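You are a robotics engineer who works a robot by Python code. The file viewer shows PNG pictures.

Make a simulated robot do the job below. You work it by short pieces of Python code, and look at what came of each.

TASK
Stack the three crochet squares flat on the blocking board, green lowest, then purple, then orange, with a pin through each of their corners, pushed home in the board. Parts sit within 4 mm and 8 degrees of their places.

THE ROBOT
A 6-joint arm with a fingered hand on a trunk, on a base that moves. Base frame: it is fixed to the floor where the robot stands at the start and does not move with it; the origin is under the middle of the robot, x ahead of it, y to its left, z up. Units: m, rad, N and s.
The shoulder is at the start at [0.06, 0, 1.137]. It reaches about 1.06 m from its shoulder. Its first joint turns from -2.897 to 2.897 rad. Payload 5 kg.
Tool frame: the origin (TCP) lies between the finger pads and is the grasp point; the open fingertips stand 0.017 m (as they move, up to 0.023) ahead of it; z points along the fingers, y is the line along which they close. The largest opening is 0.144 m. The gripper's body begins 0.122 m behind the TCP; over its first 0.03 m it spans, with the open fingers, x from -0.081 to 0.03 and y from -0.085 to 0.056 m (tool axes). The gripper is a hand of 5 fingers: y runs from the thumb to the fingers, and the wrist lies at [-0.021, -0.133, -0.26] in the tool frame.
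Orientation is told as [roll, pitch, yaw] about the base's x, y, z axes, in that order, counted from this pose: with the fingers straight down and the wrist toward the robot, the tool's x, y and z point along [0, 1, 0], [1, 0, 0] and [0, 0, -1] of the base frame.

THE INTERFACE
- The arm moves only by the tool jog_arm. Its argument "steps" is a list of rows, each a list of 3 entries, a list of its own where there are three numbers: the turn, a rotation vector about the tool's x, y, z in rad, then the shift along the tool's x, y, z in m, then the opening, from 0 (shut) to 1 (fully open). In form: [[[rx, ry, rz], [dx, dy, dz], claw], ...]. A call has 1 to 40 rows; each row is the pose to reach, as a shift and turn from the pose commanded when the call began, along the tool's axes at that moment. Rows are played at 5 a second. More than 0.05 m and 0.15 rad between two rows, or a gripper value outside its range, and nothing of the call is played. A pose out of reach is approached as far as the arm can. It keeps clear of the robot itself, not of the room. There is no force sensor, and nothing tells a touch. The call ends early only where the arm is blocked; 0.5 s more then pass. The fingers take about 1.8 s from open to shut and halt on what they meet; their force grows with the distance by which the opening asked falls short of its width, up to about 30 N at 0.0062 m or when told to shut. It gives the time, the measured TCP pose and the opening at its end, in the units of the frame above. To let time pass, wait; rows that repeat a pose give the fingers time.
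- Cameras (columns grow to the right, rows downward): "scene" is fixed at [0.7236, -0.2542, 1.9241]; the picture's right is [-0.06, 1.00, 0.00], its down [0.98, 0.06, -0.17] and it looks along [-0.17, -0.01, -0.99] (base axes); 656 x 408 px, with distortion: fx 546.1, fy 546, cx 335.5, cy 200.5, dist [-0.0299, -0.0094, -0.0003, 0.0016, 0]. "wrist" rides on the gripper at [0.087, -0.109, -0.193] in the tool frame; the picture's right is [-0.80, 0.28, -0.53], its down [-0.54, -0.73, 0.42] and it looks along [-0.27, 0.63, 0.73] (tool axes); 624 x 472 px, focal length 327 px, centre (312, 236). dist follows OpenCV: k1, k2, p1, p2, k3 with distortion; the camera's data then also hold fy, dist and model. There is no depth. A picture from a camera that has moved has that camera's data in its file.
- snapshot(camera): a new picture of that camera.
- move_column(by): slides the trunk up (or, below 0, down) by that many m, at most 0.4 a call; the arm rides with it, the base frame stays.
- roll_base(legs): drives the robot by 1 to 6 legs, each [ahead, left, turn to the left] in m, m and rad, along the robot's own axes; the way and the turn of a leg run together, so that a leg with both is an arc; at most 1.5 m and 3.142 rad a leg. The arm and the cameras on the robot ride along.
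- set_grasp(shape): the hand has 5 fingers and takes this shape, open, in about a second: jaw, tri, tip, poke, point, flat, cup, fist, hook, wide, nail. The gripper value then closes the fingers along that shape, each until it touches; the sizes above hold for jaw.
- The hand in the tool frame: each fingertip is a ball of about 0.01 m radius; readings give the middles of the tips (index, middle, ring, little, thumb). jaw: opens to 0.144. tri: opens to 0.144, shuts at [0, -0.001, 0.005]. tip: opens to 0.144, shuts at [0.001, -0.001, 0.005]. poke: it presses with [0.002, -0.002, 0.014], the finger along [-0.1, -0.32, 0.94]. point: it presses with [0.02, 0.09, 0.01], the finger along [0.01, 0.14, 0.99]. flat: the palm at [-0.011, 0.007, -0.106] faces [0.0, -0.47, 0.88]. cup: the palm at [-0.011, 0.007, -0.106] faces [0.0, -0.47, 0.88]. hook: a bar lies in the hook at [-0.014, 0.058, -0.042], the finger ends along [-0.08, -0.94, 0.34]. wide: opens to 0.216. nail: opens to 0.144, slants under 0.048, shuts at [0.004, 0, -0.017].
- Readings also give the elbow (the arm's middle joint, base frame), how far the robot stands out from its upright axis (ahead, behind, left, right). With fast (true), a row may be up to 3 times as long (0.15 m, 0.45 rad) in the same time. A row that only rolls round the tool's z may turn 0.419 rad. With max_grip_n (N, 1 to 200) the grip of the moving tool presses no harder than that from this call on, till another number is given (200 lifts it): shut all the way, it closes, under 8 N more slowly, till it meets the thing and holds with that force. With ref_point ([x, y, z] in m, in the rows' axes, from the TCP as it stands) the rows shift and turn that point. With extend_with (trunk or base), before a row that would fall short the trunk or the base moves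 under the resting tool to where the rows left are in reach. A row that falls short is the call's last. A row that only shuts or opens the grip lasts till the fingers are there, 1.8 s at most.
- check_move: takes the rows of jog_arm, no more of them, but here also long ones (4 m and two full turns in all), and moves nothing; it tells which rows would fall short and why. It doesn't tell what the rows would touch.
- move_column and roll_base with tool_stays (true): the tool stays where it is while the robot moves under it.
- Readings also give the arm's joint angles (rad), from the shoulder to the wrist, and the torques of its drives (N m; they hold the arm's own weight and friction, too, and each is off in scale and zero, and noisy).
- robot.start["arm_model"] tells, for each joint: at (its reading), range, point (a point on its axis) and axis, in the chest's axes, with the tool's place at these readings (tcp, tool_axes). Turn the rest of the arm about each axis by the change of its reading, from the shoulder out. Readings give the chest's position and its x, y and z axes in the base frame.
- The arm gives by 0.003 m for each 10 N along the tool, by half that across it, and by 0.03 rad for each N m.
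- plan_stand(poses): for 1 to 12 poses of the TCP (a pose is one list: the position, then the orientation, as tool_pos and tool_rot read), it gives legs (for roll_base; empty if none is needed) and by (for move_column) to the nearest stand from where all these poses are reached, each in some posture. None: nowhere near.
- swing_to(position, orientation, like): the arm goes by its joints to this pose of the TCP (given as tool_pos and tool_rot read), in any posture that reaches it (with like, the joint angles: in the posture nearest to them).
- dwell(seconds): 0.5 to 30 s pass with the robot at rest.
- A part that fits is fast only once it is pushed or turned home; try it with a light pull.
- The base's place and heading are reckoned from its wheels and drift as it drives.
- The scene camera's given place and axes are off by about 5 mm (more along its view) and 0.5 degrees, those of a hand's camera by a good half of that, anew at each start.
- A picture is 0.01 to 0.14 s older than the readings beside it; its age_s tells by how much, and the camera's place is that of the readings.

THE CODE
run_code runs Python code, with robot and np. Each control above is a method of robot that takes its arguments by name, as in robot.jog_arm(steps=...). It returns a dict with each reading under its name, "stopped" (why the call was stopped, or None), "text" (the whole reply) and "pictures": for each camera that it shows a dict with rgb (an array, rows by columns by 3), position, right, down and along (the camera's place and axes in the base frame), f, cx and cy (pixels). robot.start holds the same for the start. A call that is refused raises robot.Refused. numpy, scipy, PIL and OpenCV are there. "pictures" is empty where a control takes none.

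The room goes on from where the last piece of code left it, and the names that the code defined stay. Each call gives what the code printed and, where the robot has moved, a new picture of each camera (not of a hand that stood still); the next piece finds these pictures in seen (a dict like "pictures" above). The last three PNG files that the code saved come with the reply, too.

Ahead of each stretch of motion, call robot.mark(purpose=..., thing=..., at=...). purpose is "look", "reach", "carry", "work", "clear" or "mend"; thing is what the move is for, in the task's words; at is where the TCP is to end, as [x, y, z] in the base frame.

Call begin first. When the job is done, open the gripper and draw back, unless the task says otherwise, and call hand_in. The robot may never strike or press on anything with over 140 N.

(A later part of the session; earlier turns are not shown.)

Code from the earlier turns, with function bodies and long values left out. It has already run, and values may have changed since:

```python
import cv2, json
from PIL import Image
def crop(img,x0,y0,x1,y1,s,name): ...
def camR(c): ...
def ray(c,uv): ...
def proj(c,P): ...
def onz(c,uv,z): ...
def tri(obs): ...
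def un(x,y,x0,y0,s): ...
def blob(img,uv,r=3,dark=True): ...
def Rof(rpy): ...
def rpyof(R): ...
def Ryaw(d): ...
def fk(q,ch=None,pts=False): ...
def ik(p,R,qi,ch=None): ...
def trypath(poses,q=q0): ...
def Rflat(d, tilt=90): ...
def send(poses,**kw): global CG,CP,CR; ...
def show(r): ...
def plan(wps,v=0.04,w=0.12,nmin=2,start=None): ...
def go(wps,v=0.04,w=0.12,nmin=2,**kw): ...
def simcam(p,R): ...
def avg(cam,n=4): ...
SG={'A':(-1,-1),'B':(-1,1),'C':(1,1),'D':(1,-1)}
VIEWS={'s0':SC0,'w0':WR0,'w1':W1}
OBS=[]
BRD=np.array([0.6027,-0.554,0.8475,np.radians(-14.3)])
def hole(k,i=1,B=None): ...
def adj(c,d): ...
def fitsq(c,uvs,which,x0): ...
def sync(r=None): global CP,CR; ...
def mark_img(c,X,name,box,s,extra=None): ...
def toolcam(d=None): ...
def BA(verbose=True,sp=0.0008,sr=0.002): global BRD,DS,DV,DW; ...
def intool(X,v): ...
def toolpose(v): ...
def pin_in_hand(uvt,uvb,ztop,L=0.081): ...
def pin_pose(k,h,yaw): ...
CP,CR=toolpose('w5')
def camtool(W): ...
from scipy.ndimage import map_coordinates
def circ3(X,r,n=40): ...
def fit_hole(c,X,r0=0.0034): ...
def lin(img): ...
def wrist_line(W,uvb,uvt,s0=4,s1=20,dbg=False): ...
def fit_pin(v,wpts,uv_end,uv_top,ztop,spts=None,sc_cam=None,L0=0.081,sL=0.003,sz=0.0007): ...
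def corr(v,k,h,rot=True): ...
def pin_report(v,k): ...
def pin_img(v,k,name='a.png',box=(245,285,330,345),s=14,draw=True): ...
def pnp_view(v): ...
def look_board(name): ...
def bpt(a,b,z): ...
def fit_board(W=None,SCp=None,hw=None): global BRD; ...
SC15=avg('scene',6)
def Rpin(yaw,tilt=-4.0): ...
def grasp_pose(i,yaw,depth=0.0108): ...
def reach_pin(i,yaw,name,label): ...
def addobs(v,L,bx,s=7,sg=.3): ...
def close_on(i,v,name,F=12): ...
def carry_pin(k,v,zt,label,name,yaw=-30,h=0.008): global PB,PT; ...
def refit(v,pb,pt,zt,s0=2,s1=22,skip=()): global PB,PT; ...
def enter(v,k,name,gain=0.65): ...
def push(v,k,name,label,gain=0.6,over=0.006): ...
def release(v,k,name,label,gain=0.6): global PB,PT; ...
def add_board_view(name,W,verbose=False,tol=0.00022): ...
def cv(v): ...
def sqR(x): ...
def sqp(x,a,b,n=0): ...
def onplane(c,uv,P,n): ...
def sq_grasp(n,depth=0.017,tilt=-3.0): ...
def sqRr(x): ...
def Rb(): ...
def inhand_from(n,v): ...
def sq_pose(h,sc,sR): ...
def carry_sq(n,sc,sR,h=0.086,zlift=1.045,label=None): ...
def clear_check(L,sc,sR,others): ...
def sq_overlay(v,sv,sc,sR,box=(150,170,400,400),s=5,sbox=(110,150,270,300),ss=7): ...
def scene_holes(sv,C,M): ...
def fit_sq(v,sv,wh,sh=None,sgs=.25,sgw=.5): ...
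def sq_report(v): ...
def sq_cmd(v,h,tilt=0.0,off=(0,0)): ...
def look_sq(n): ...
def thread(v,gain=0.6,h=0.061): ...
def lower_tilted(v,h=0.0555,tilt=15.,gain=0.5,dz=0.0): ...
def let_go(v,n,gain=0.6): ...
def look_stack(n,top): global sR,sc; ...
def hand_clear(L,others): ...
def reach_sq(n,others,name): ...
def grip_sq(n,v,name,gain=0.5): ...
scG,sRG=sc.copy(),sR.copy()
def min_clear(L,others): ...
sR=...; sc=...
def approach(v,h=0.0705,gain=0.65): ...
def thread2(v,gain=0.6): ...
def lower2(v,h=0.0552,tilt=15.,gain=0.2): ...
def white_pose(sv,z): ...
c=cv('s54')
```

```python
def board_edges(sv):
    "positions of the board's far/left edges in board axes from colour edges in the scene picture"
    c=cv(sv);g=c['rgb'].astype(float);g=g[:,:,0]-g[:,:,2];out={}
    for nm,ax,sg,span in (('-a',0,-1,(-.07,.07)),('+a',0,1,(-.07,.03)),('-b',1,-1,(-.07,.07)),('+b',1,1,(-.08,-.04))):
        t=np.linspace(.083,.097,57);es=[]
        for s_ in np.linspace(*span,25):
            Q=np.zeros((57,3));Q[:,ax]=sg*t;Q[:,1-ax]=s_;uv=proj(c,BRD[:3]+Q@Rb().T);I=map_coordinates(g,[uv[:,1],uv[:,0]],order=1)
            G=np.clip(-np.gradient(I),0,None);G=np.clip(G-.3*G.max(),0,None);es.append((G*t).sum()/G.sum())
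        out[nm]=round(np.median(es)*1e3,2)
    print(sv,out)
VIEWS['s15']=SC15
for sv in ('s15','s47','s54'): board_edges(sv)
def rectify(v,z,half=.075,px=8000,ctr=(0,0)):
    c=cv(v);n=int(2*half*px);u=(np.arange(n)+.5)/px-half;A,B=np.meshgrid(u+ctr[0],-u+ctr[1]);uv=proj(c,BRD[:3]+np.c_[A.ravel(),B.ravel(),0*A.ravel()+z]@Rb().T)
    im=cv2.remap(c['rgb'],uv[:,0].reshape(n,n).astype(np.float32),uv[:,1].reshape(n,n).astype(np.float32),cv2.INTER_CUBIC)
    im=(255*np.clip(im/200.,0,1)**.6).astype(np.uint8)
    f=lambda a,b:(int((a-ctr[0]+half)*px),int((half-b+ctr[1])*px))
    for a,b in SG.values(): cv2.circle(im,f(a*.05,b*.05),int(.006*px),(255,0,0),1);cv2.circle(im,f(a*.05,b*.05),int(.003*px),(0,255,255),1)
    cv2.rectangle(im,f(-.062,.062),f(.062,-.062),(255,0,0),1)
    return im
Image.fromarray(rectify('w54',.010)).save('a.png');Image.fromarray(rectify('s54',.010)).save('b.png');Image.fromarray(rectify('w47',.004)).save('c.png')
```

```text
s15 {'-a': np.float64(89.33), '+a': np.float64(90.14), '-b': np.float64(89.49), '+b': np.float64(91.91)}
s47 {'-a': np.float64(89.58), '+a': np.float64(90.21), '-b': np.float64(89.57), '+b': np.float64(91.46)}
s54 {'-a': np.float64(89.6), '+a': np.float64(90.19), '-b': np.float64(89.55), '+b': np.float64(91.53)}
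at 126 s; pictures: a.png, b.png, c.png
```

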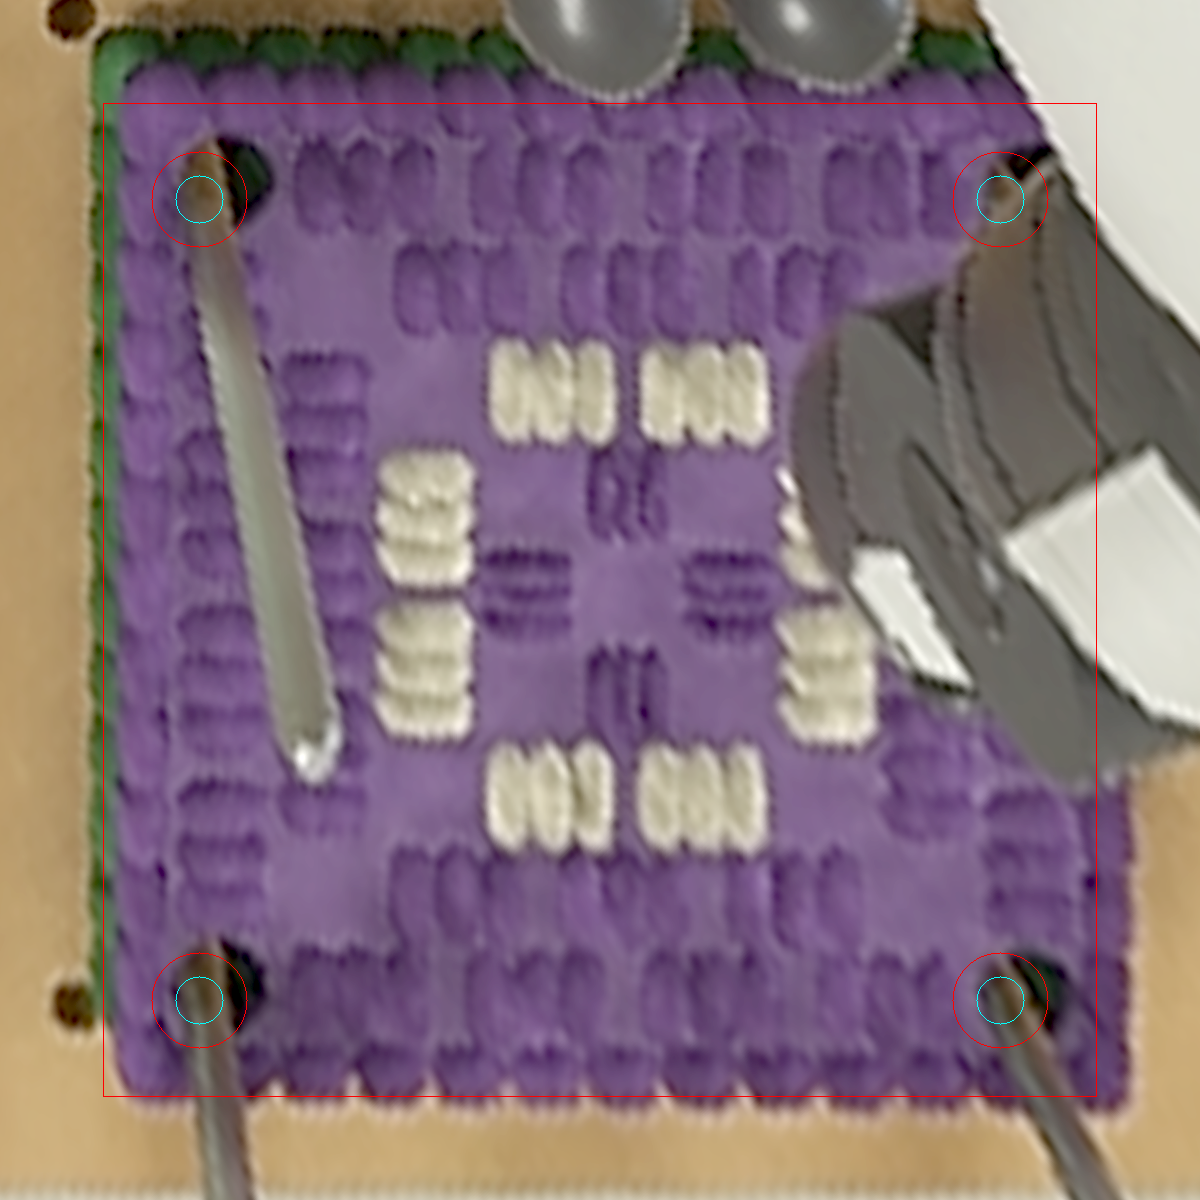

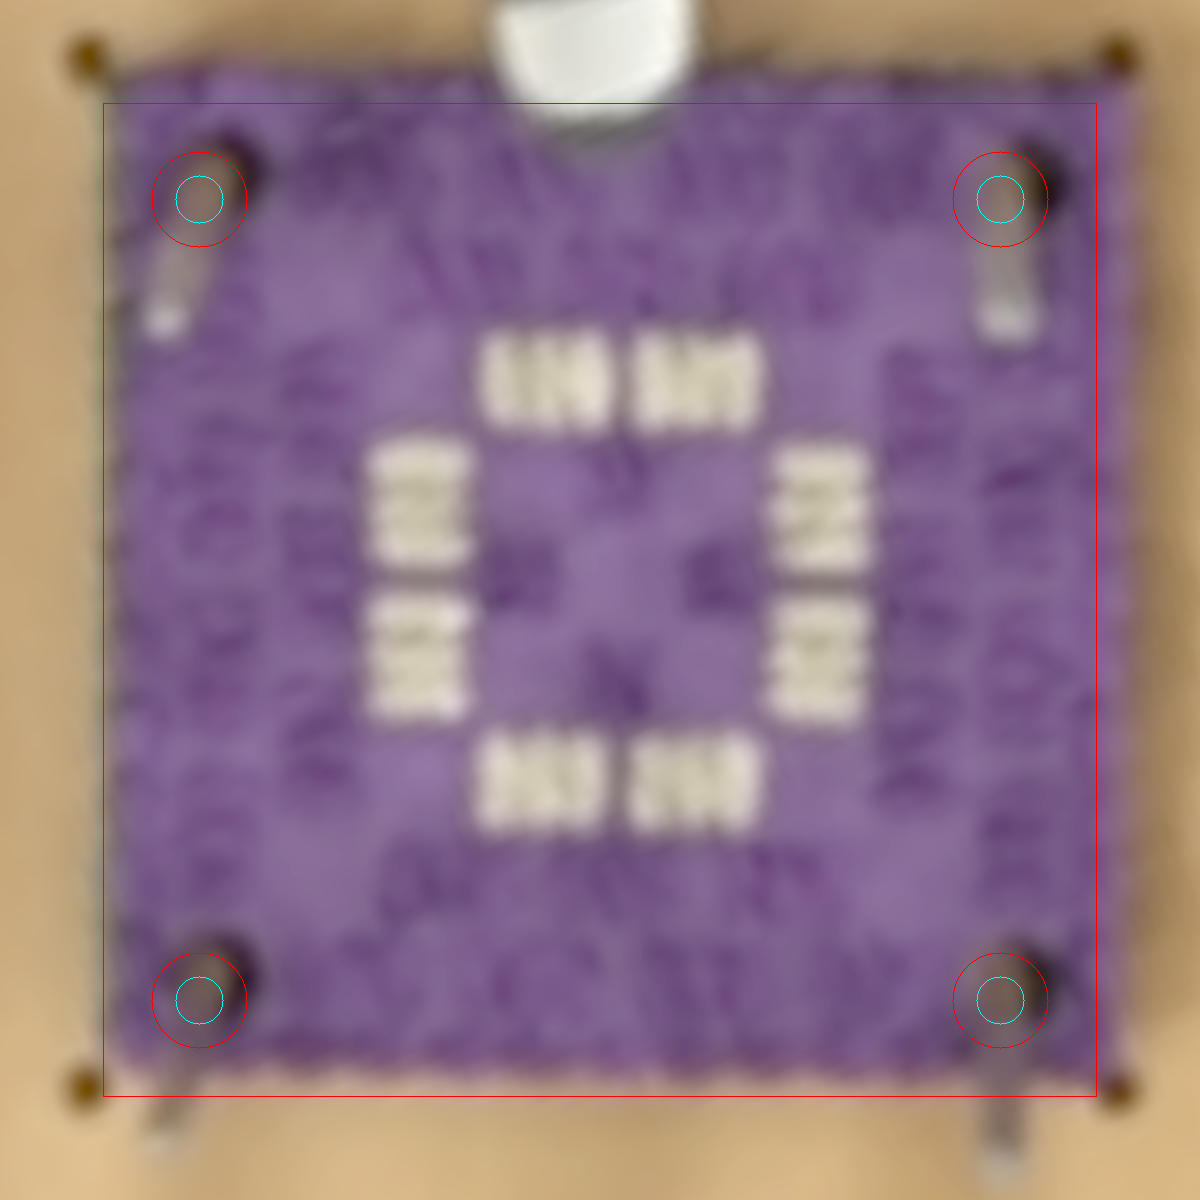

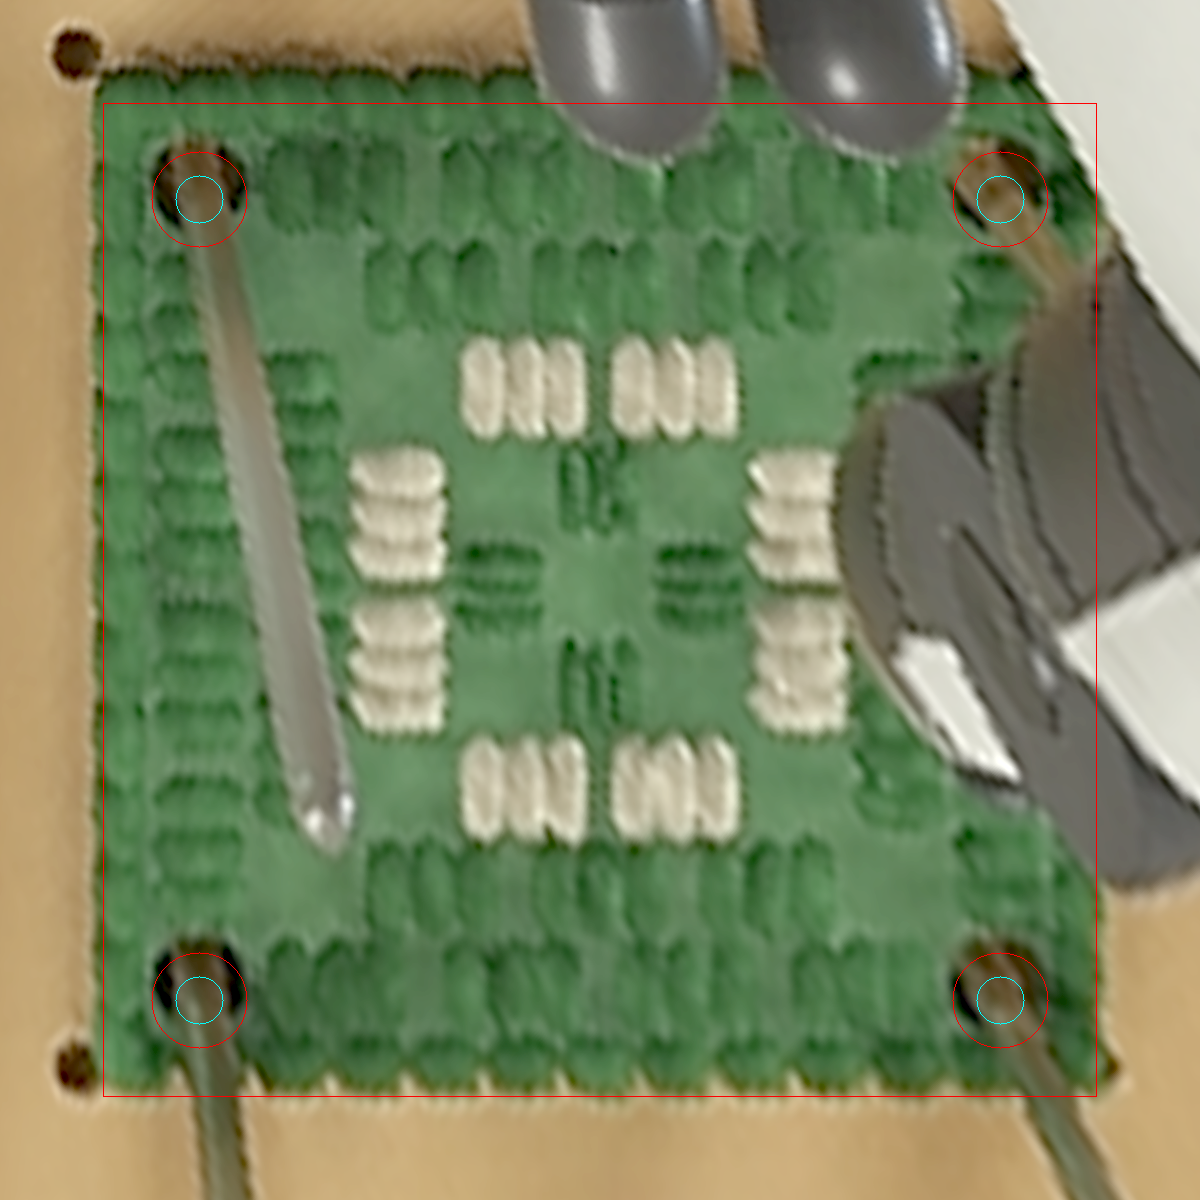

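```python
reach_sq('orange',['orange'],'w55')
```

```text
15 [143. 131. 132. 137. 132. 133. 130. 116. 103.  90.  67.  50.  34.  28.  29.]
t 129.8 pos [0.61, -0.1061, 0.9739] rpy [-0.29 -2.75 64.06] w 0.0205 | pos-cmd mm [ 3.4  0.9 -0.2] rot-cmd deg [-0.35 -0.15 -0.12]
 tips [[0.0119, 0.0205, 0.0054], [-0.0116, 0.0209, 0.0061], [-0.0365, -0.0097, -0.0792], [-0.0513, -0.0127, -0.0878], [-0.0004, -0.0221, 0.0043]]
 q [0.454, 0.485, 0.0, 1.696, 0.429, 1.306, -2.361] tau [-1.81, -25.91, -1.84, -11.57, 1.9, 1.46, -0.13] chest [0.001, 0.0009, 1.1363]
true-cmd [ 1.3096  1.0234 -0.3422] grasp point in tool [ 0.0006 -0.0021  0.0401]
at 130 s; pictures: scene, wrist, a.png
```

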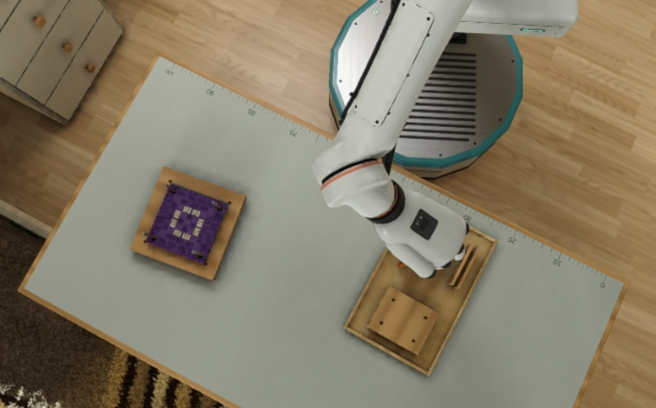

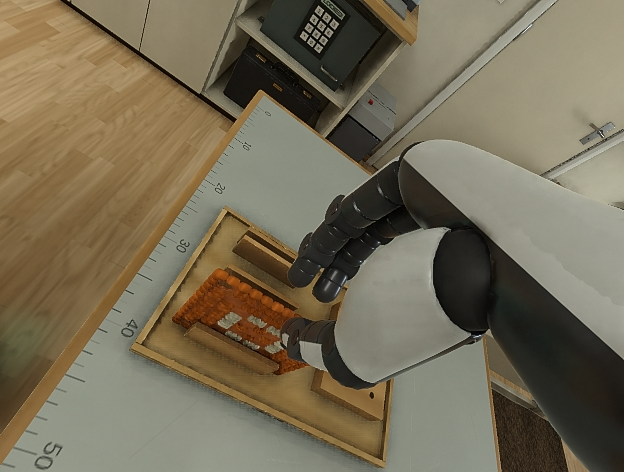

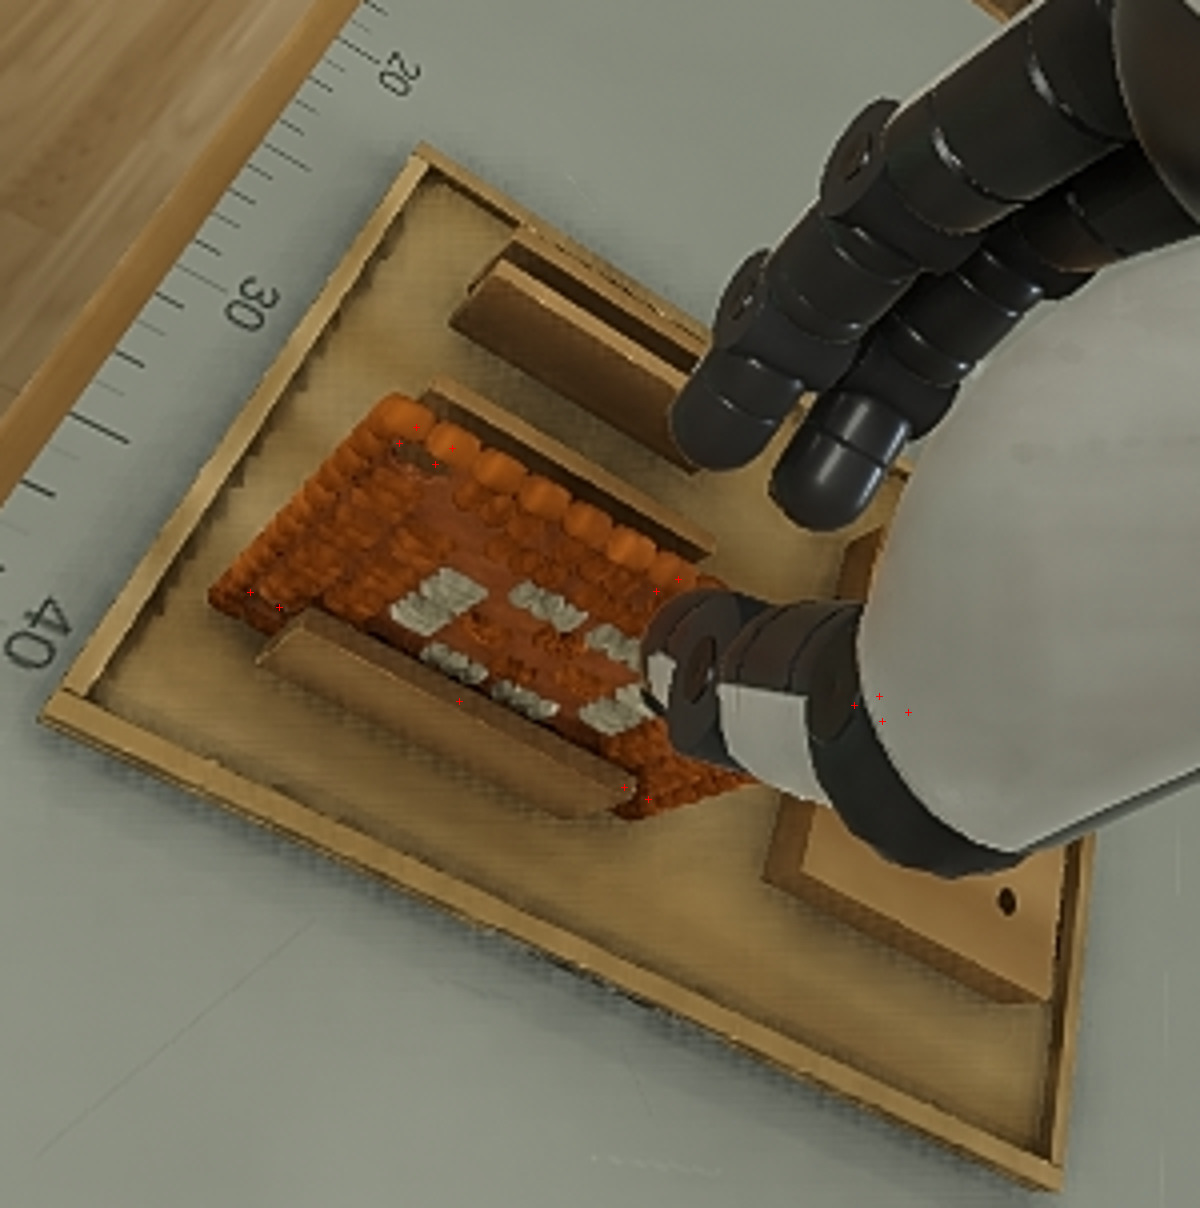

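```python
addobs('w55',[('b2',(1007,901)),('oc',(402,416))],(120,170),4,.4)
print('true-cmd',(toolpose('w55')[0]-CP)*1e3)
grip_sq('orange','w55','w56')
```

```text
pnp [ 1.4  2.1  3.   0.2 -0.4  0.4] rms 0.61
true-cmd [ 4.3614  0.5008 -2.6855]
t 132.5 pos [0.6051, -0.1053, 0.9374] rpy [-0.29 -2.86 64.06] w 0.0021 | pos-cmd mm [ 0.3  1.5 -0.7] rot-cmd deg [-0.25 -0.2  -0.12]
 tips [[0.0132, 0.0097, 0.006], [-0.0126, 0.0106, 0.0058], [-0.0347, -0.0087, -0.0886], [-0.0513, -0.0105, -0.096], [-0.0007, -0.0125, 0.0044]]
 q [0.457, 0.532, 0.0, 1.726, 0.482, 1.246, -2.409] tau [-1.81, -26.56, -1.03, -11.39, 1.63, 1.43, -0.02] chest [0.0009, 0.0009, 1.1363]
at 132 s; pictures: scene, wrist, a.png
```

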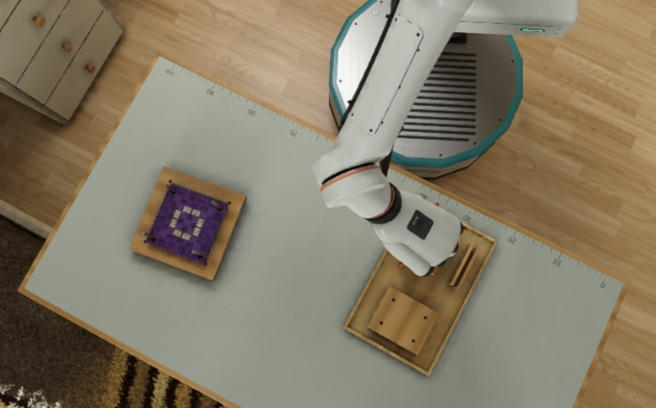

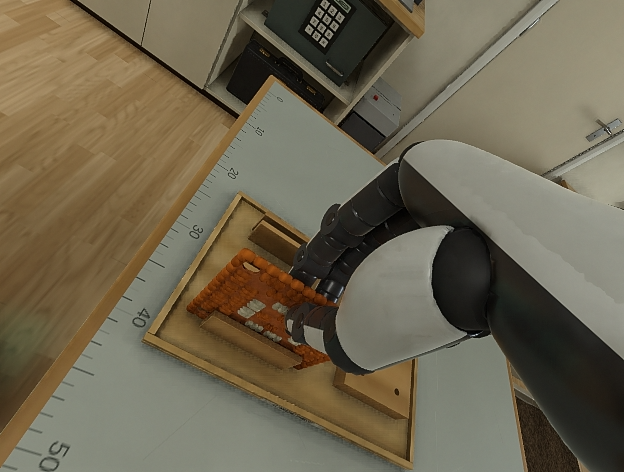

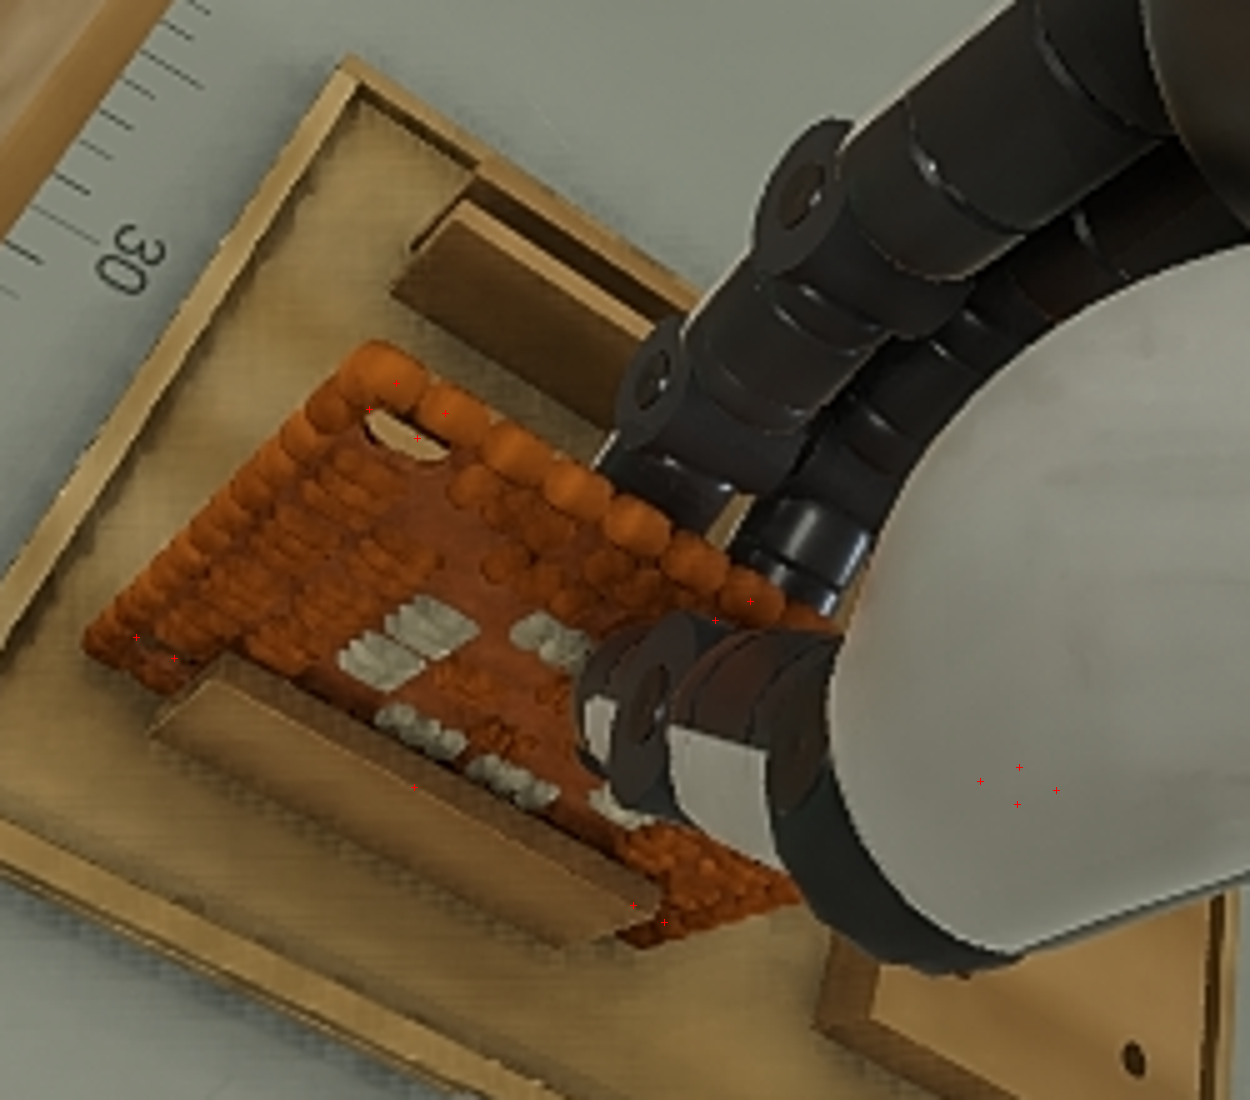

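```python
sc,sR=scG+np.array([-0.0012,0,0]),sRG.copy()
OFFS=np.array([0.0,0.001,0.0])
L=carry_sq('orange',sc,sR,h=0.077,zlift=1.0)
a,b=min_clear(L,[]);print(min((np.array([[a_,-.062,0] for a_ in (-.062,.062)])@sR.T+sc)@RR.T[:,2].T.min() if False else ((np.array([[0,-.062,0]])@sR.T+sc)@RR.T+pp)[0,2] for pp,RR,_ in L[4:]))
assert b>0.009
r=send(L);show(r);look_sq(57)
```

```text
22 rows, ik err 0.0000 [ 0.41  1.1   0.    1.05 -1.37  1.31 -1.53]
[1000. 1000. 1000. 1000. 1000. 1000. 1000. 1000. 1000. 1000. 1000. 1000. 1000. 1000. 1000. 1000. 1000. 1000. 1000. 1000. 1000. 1000.] [376. 376. 376. 376. 374. 361. 338. 311. 286. 258. 229. 199. 169. 139. 110.  84.  59.  49.  48.  39.  20.  11.]
0.8775778944196373
t 137.3 pos [0.6081, -0.512, 0.9226] rpy [-16.1   86.92  57.3 ] w 0.0021 | pos-cmd mm [-1.1  2.8  1.3] rot-cmd deg [-0.37 -0.23 -0.27]
 tips [[0.0132, 0.0097, 0.006], [-0.0126, 0.0106, 0.0058], [-0.0353, -0.0068, -0.0933], [-0.0531, -0.008, -0.1004], [-0.0007, -0.0125, 0.0044]]
 q [0.408, 1.089, 0.0, 1.072, -1.377, 1.314, -1.508] tau [-1.87, -36.14, -1.91, -12.01, -2.35, -0.04, -0.16] chest [0.0015, 0.0003, 1.1363]
w57 1 holes
 pnp [-0.7  0.7  0.1 -1.1 -1.  -0.3] rms 0.01
A [-2.4  1.9 79.1]  B [-1.4  1.6 78.4]  C [-1.7  0.7 79.1]  D [-2.6  1.  79.8]  
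rot vs board deg [-0.43 -0.41 -0.57]
at 137 s; pictures: scene, wrist, a.png, b.png
```

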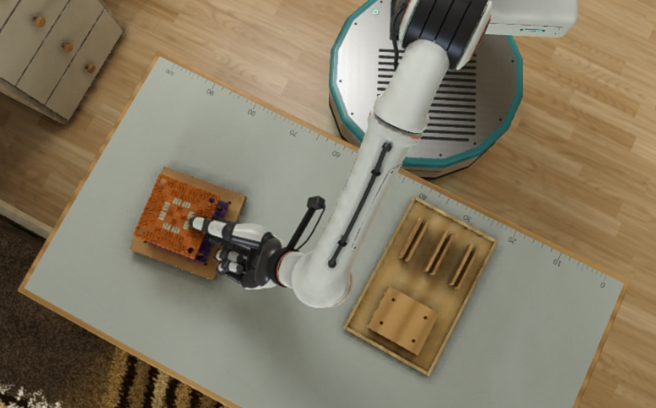

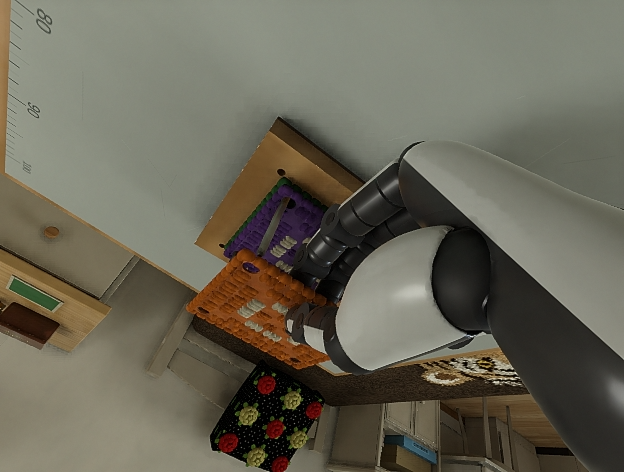

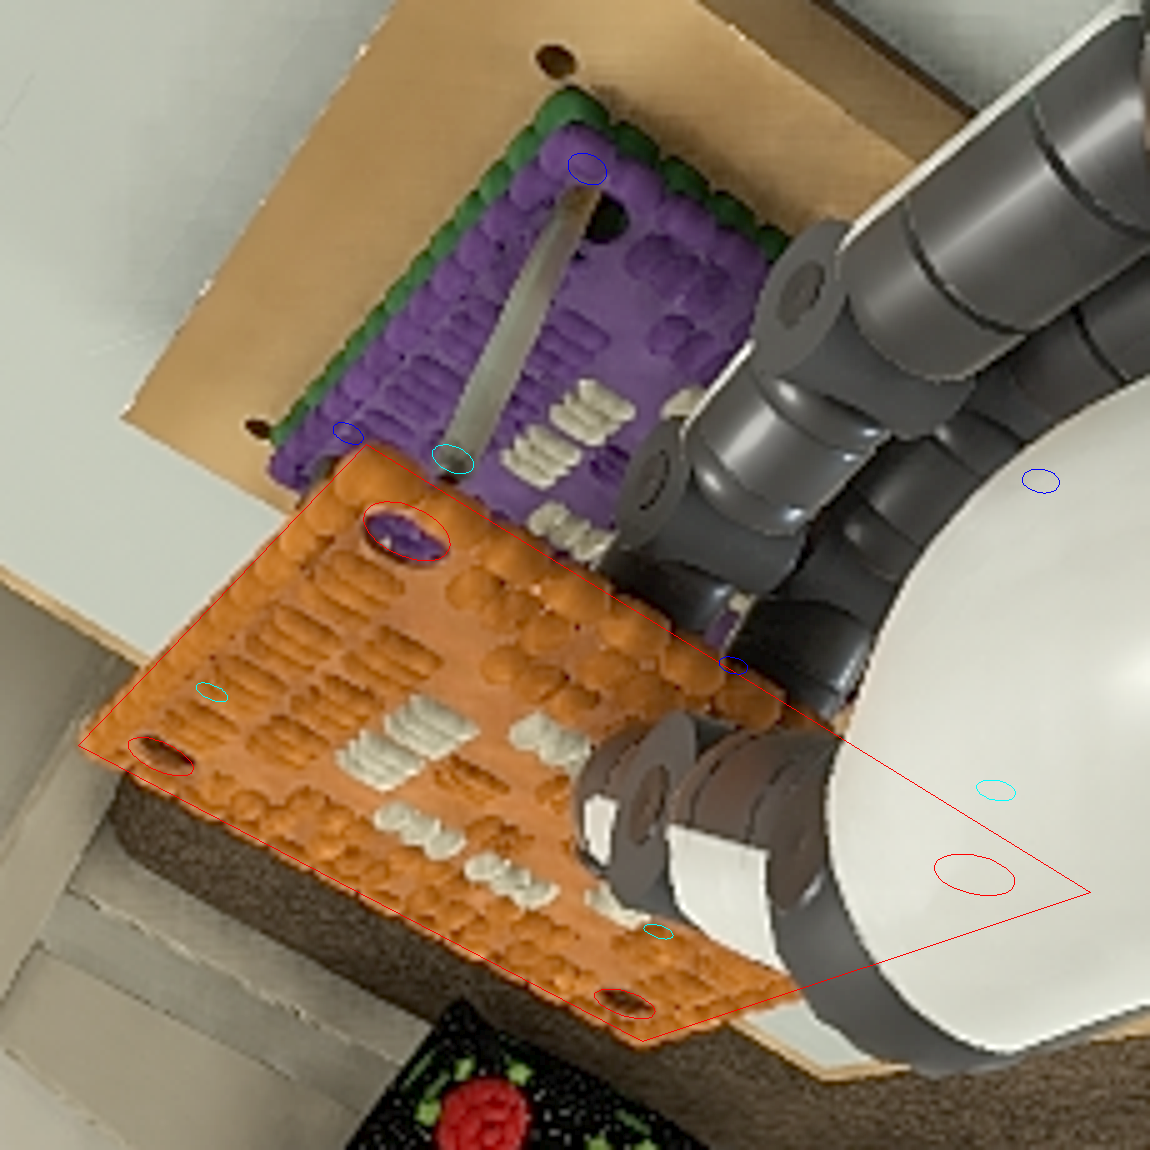

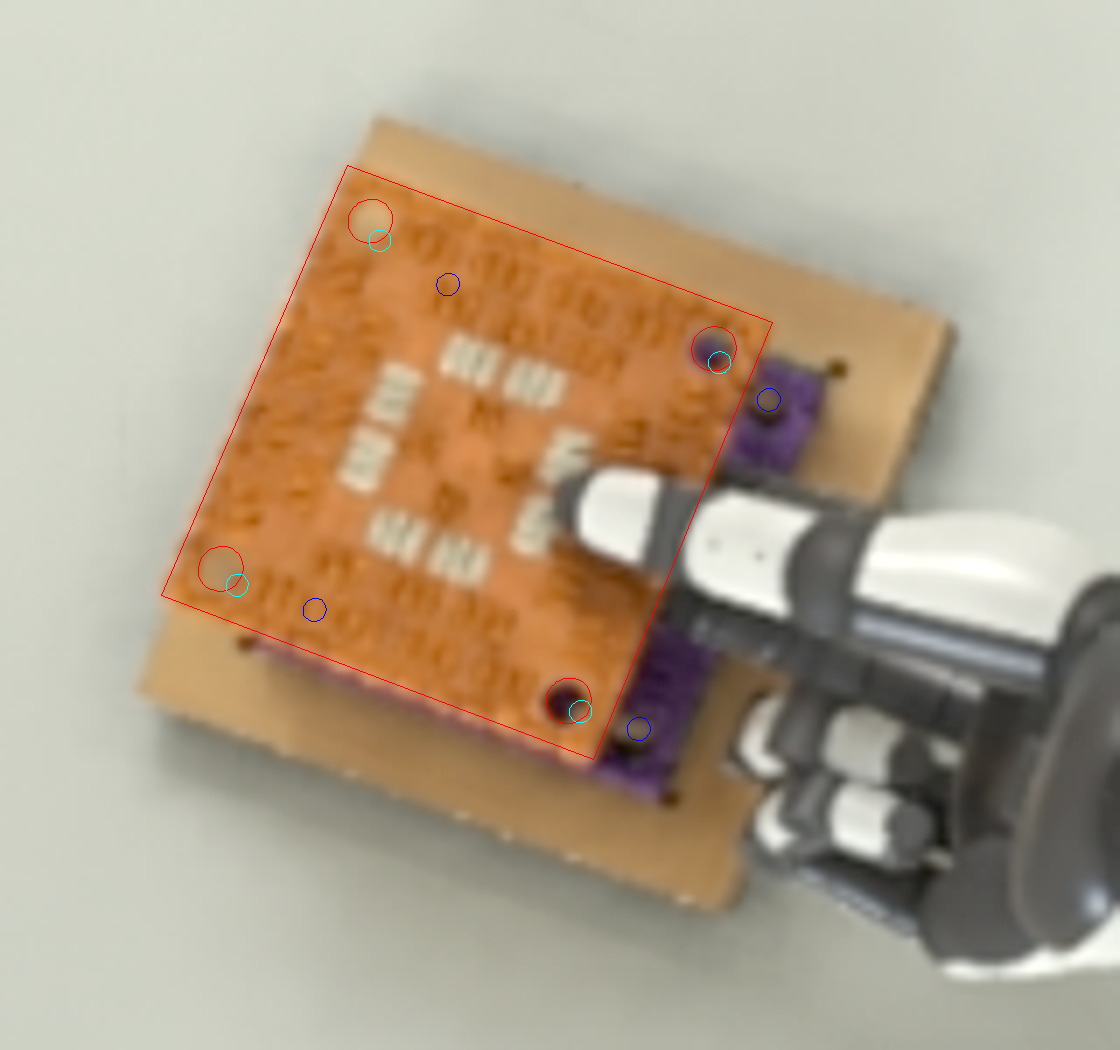

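```python
OBS.append(('w57',('A',0),un(258,428,170,160,5),.4));pnp_view('w57')
sc,sR=fit_sq('w57','s57',{'B':un(406,536,170,160,5),'A':un(163,753,170,160,5),'D':un(624,1000,170,160,5)},sh={k:un(*p,110,150,7) for k,p in dict(A=(370,220),D=(221,568),B=(712,349),C=(567,701)).items()},sgs=.35);sq_report('w57')
approach('w57',h=0.071,gain=0.6);look_sq(58)
```

```text
pnp [-0.7  0.7  0.2 -0.9 -0.8 -0.3] rms 0.06
shift [-0.1 -0.3 -0.2 12.6 -3.6 -2.4] res [ 0.2  0.5 -0.2  0.1  0.2 -0.1 -0.3 -0.1 -0.  -0.1 -0.4  0.   0.2 -0. ]
A [-2.5  1.7 78.2]  B [-1.3  1.3 78.8]  C [-1.7  0.1 79.4]  D [-2.9  0.5 78.9]  
rot vs board deg [ 0.33 -0.39 -0.7 ]
t 138.6 pos [0.6097, -0.5135, 0.9124] rpy [-4.35 87.03 69.5 ] w 0.0021 | pos-cmd mm [-0.2  1.6 -0.8] rot-cmd deg [-0.04 -0.   -0.36]
 tips [[0.0132, 0.0097, 0.006], [-0.0126, 0.0106, 0.0058], [-0.0353, -0.0068, -0.0933], [-0.0518, -0.0075, -0.1006], [-0.0007, -0.0125, 0.0044]]
 q [0.407, 1.107, 0.0, 1.063, -1.379, 1.309, -1.513] tau [-1.39, -35.24, -1.67, -12.59, -2.34, 0.05, -0.34] chest [0.0014, 0.0004, 1.1363]
w58 1 holes
 pnp [-0.1  0.4  0.  -0.6 -0.2 -0.1] rms 0.00
A [-0.7  0.4 69.9]  B [-0.6  0.4 70.6]  C [-0.6  0.4 70.3]  D [-0.7  0.4 69.5]  
rot vs board deg [ 0.41  0.18 -0.02]
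at 139 s; pictures: scene, wrist, a.png, b.png
```

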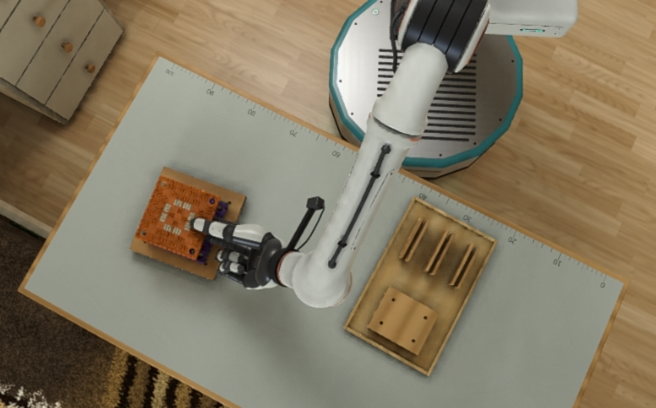

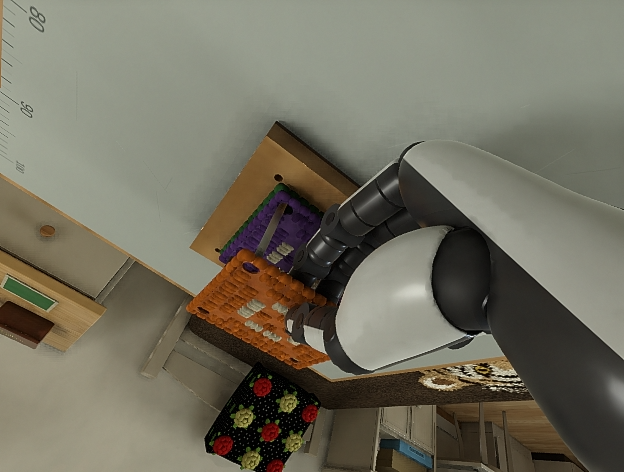

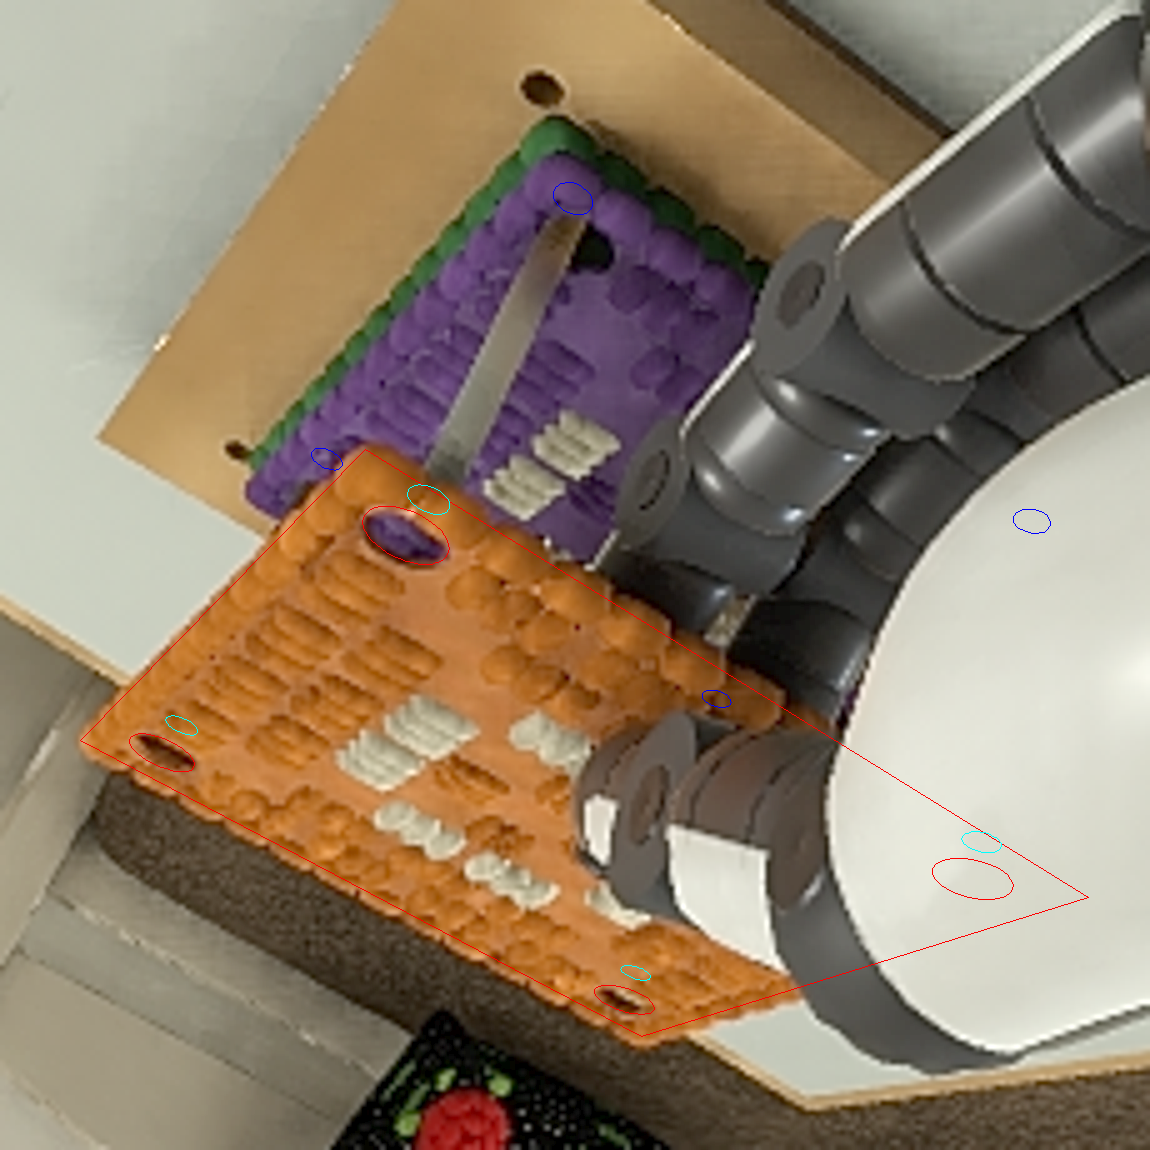

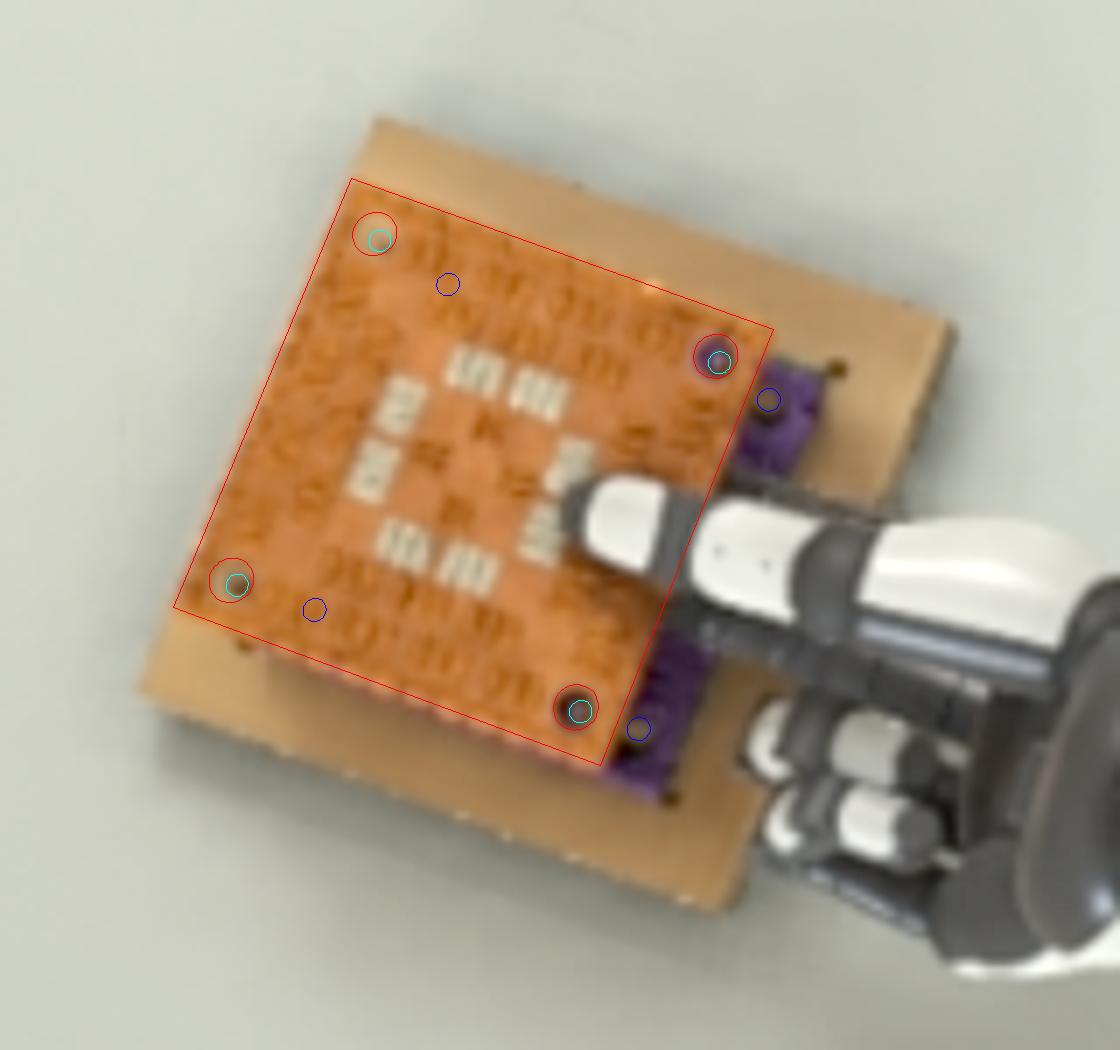

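```python
thread2('w58',gain=0.3);look_sq(59)
```

```text
t 139.8 pos [0.6098, -0.5124, 0.9033] rpy [-5.96 83.82 68.12] w 0.0022 | pos-cmd mm [-0.2  2.9 -2.3] rot-cmd deg [ 0.01 -0.2  -0.15]
 tips [[0.0132, 0.0097, 0.006], [-0.0122, 0.0102, 0.0048], [-0.0362, -0.006, -0.0933], [-0.0516, -0.0066, -0.1006], [0.0004, -0.0131, 0.0041]]
 q [0.421, 1.094, 0.0, 1.073, -1.314, 1.265, -1.529] tau [-1.43, -36.27, -1.49, -11.72, -2.2, -0.09, -0.31] chest [0.0014, 0.0003, 1.1363]
w59 1 holes
 pnp [-1.   0.4 -0.  -0.6 -1.4 -0.3] rms 0.01
A [ 0.5 -0.5 55.7]  B [ 0.  -0.5 61.6]  C [ 0.2 -0.2 61.6]  D [ 0.6 -0.1 55.7]  
rot vs board deg [ 3.37 -0.    0.22]
at 140 s; pictures: scene, wrist, a.png, b.png
```

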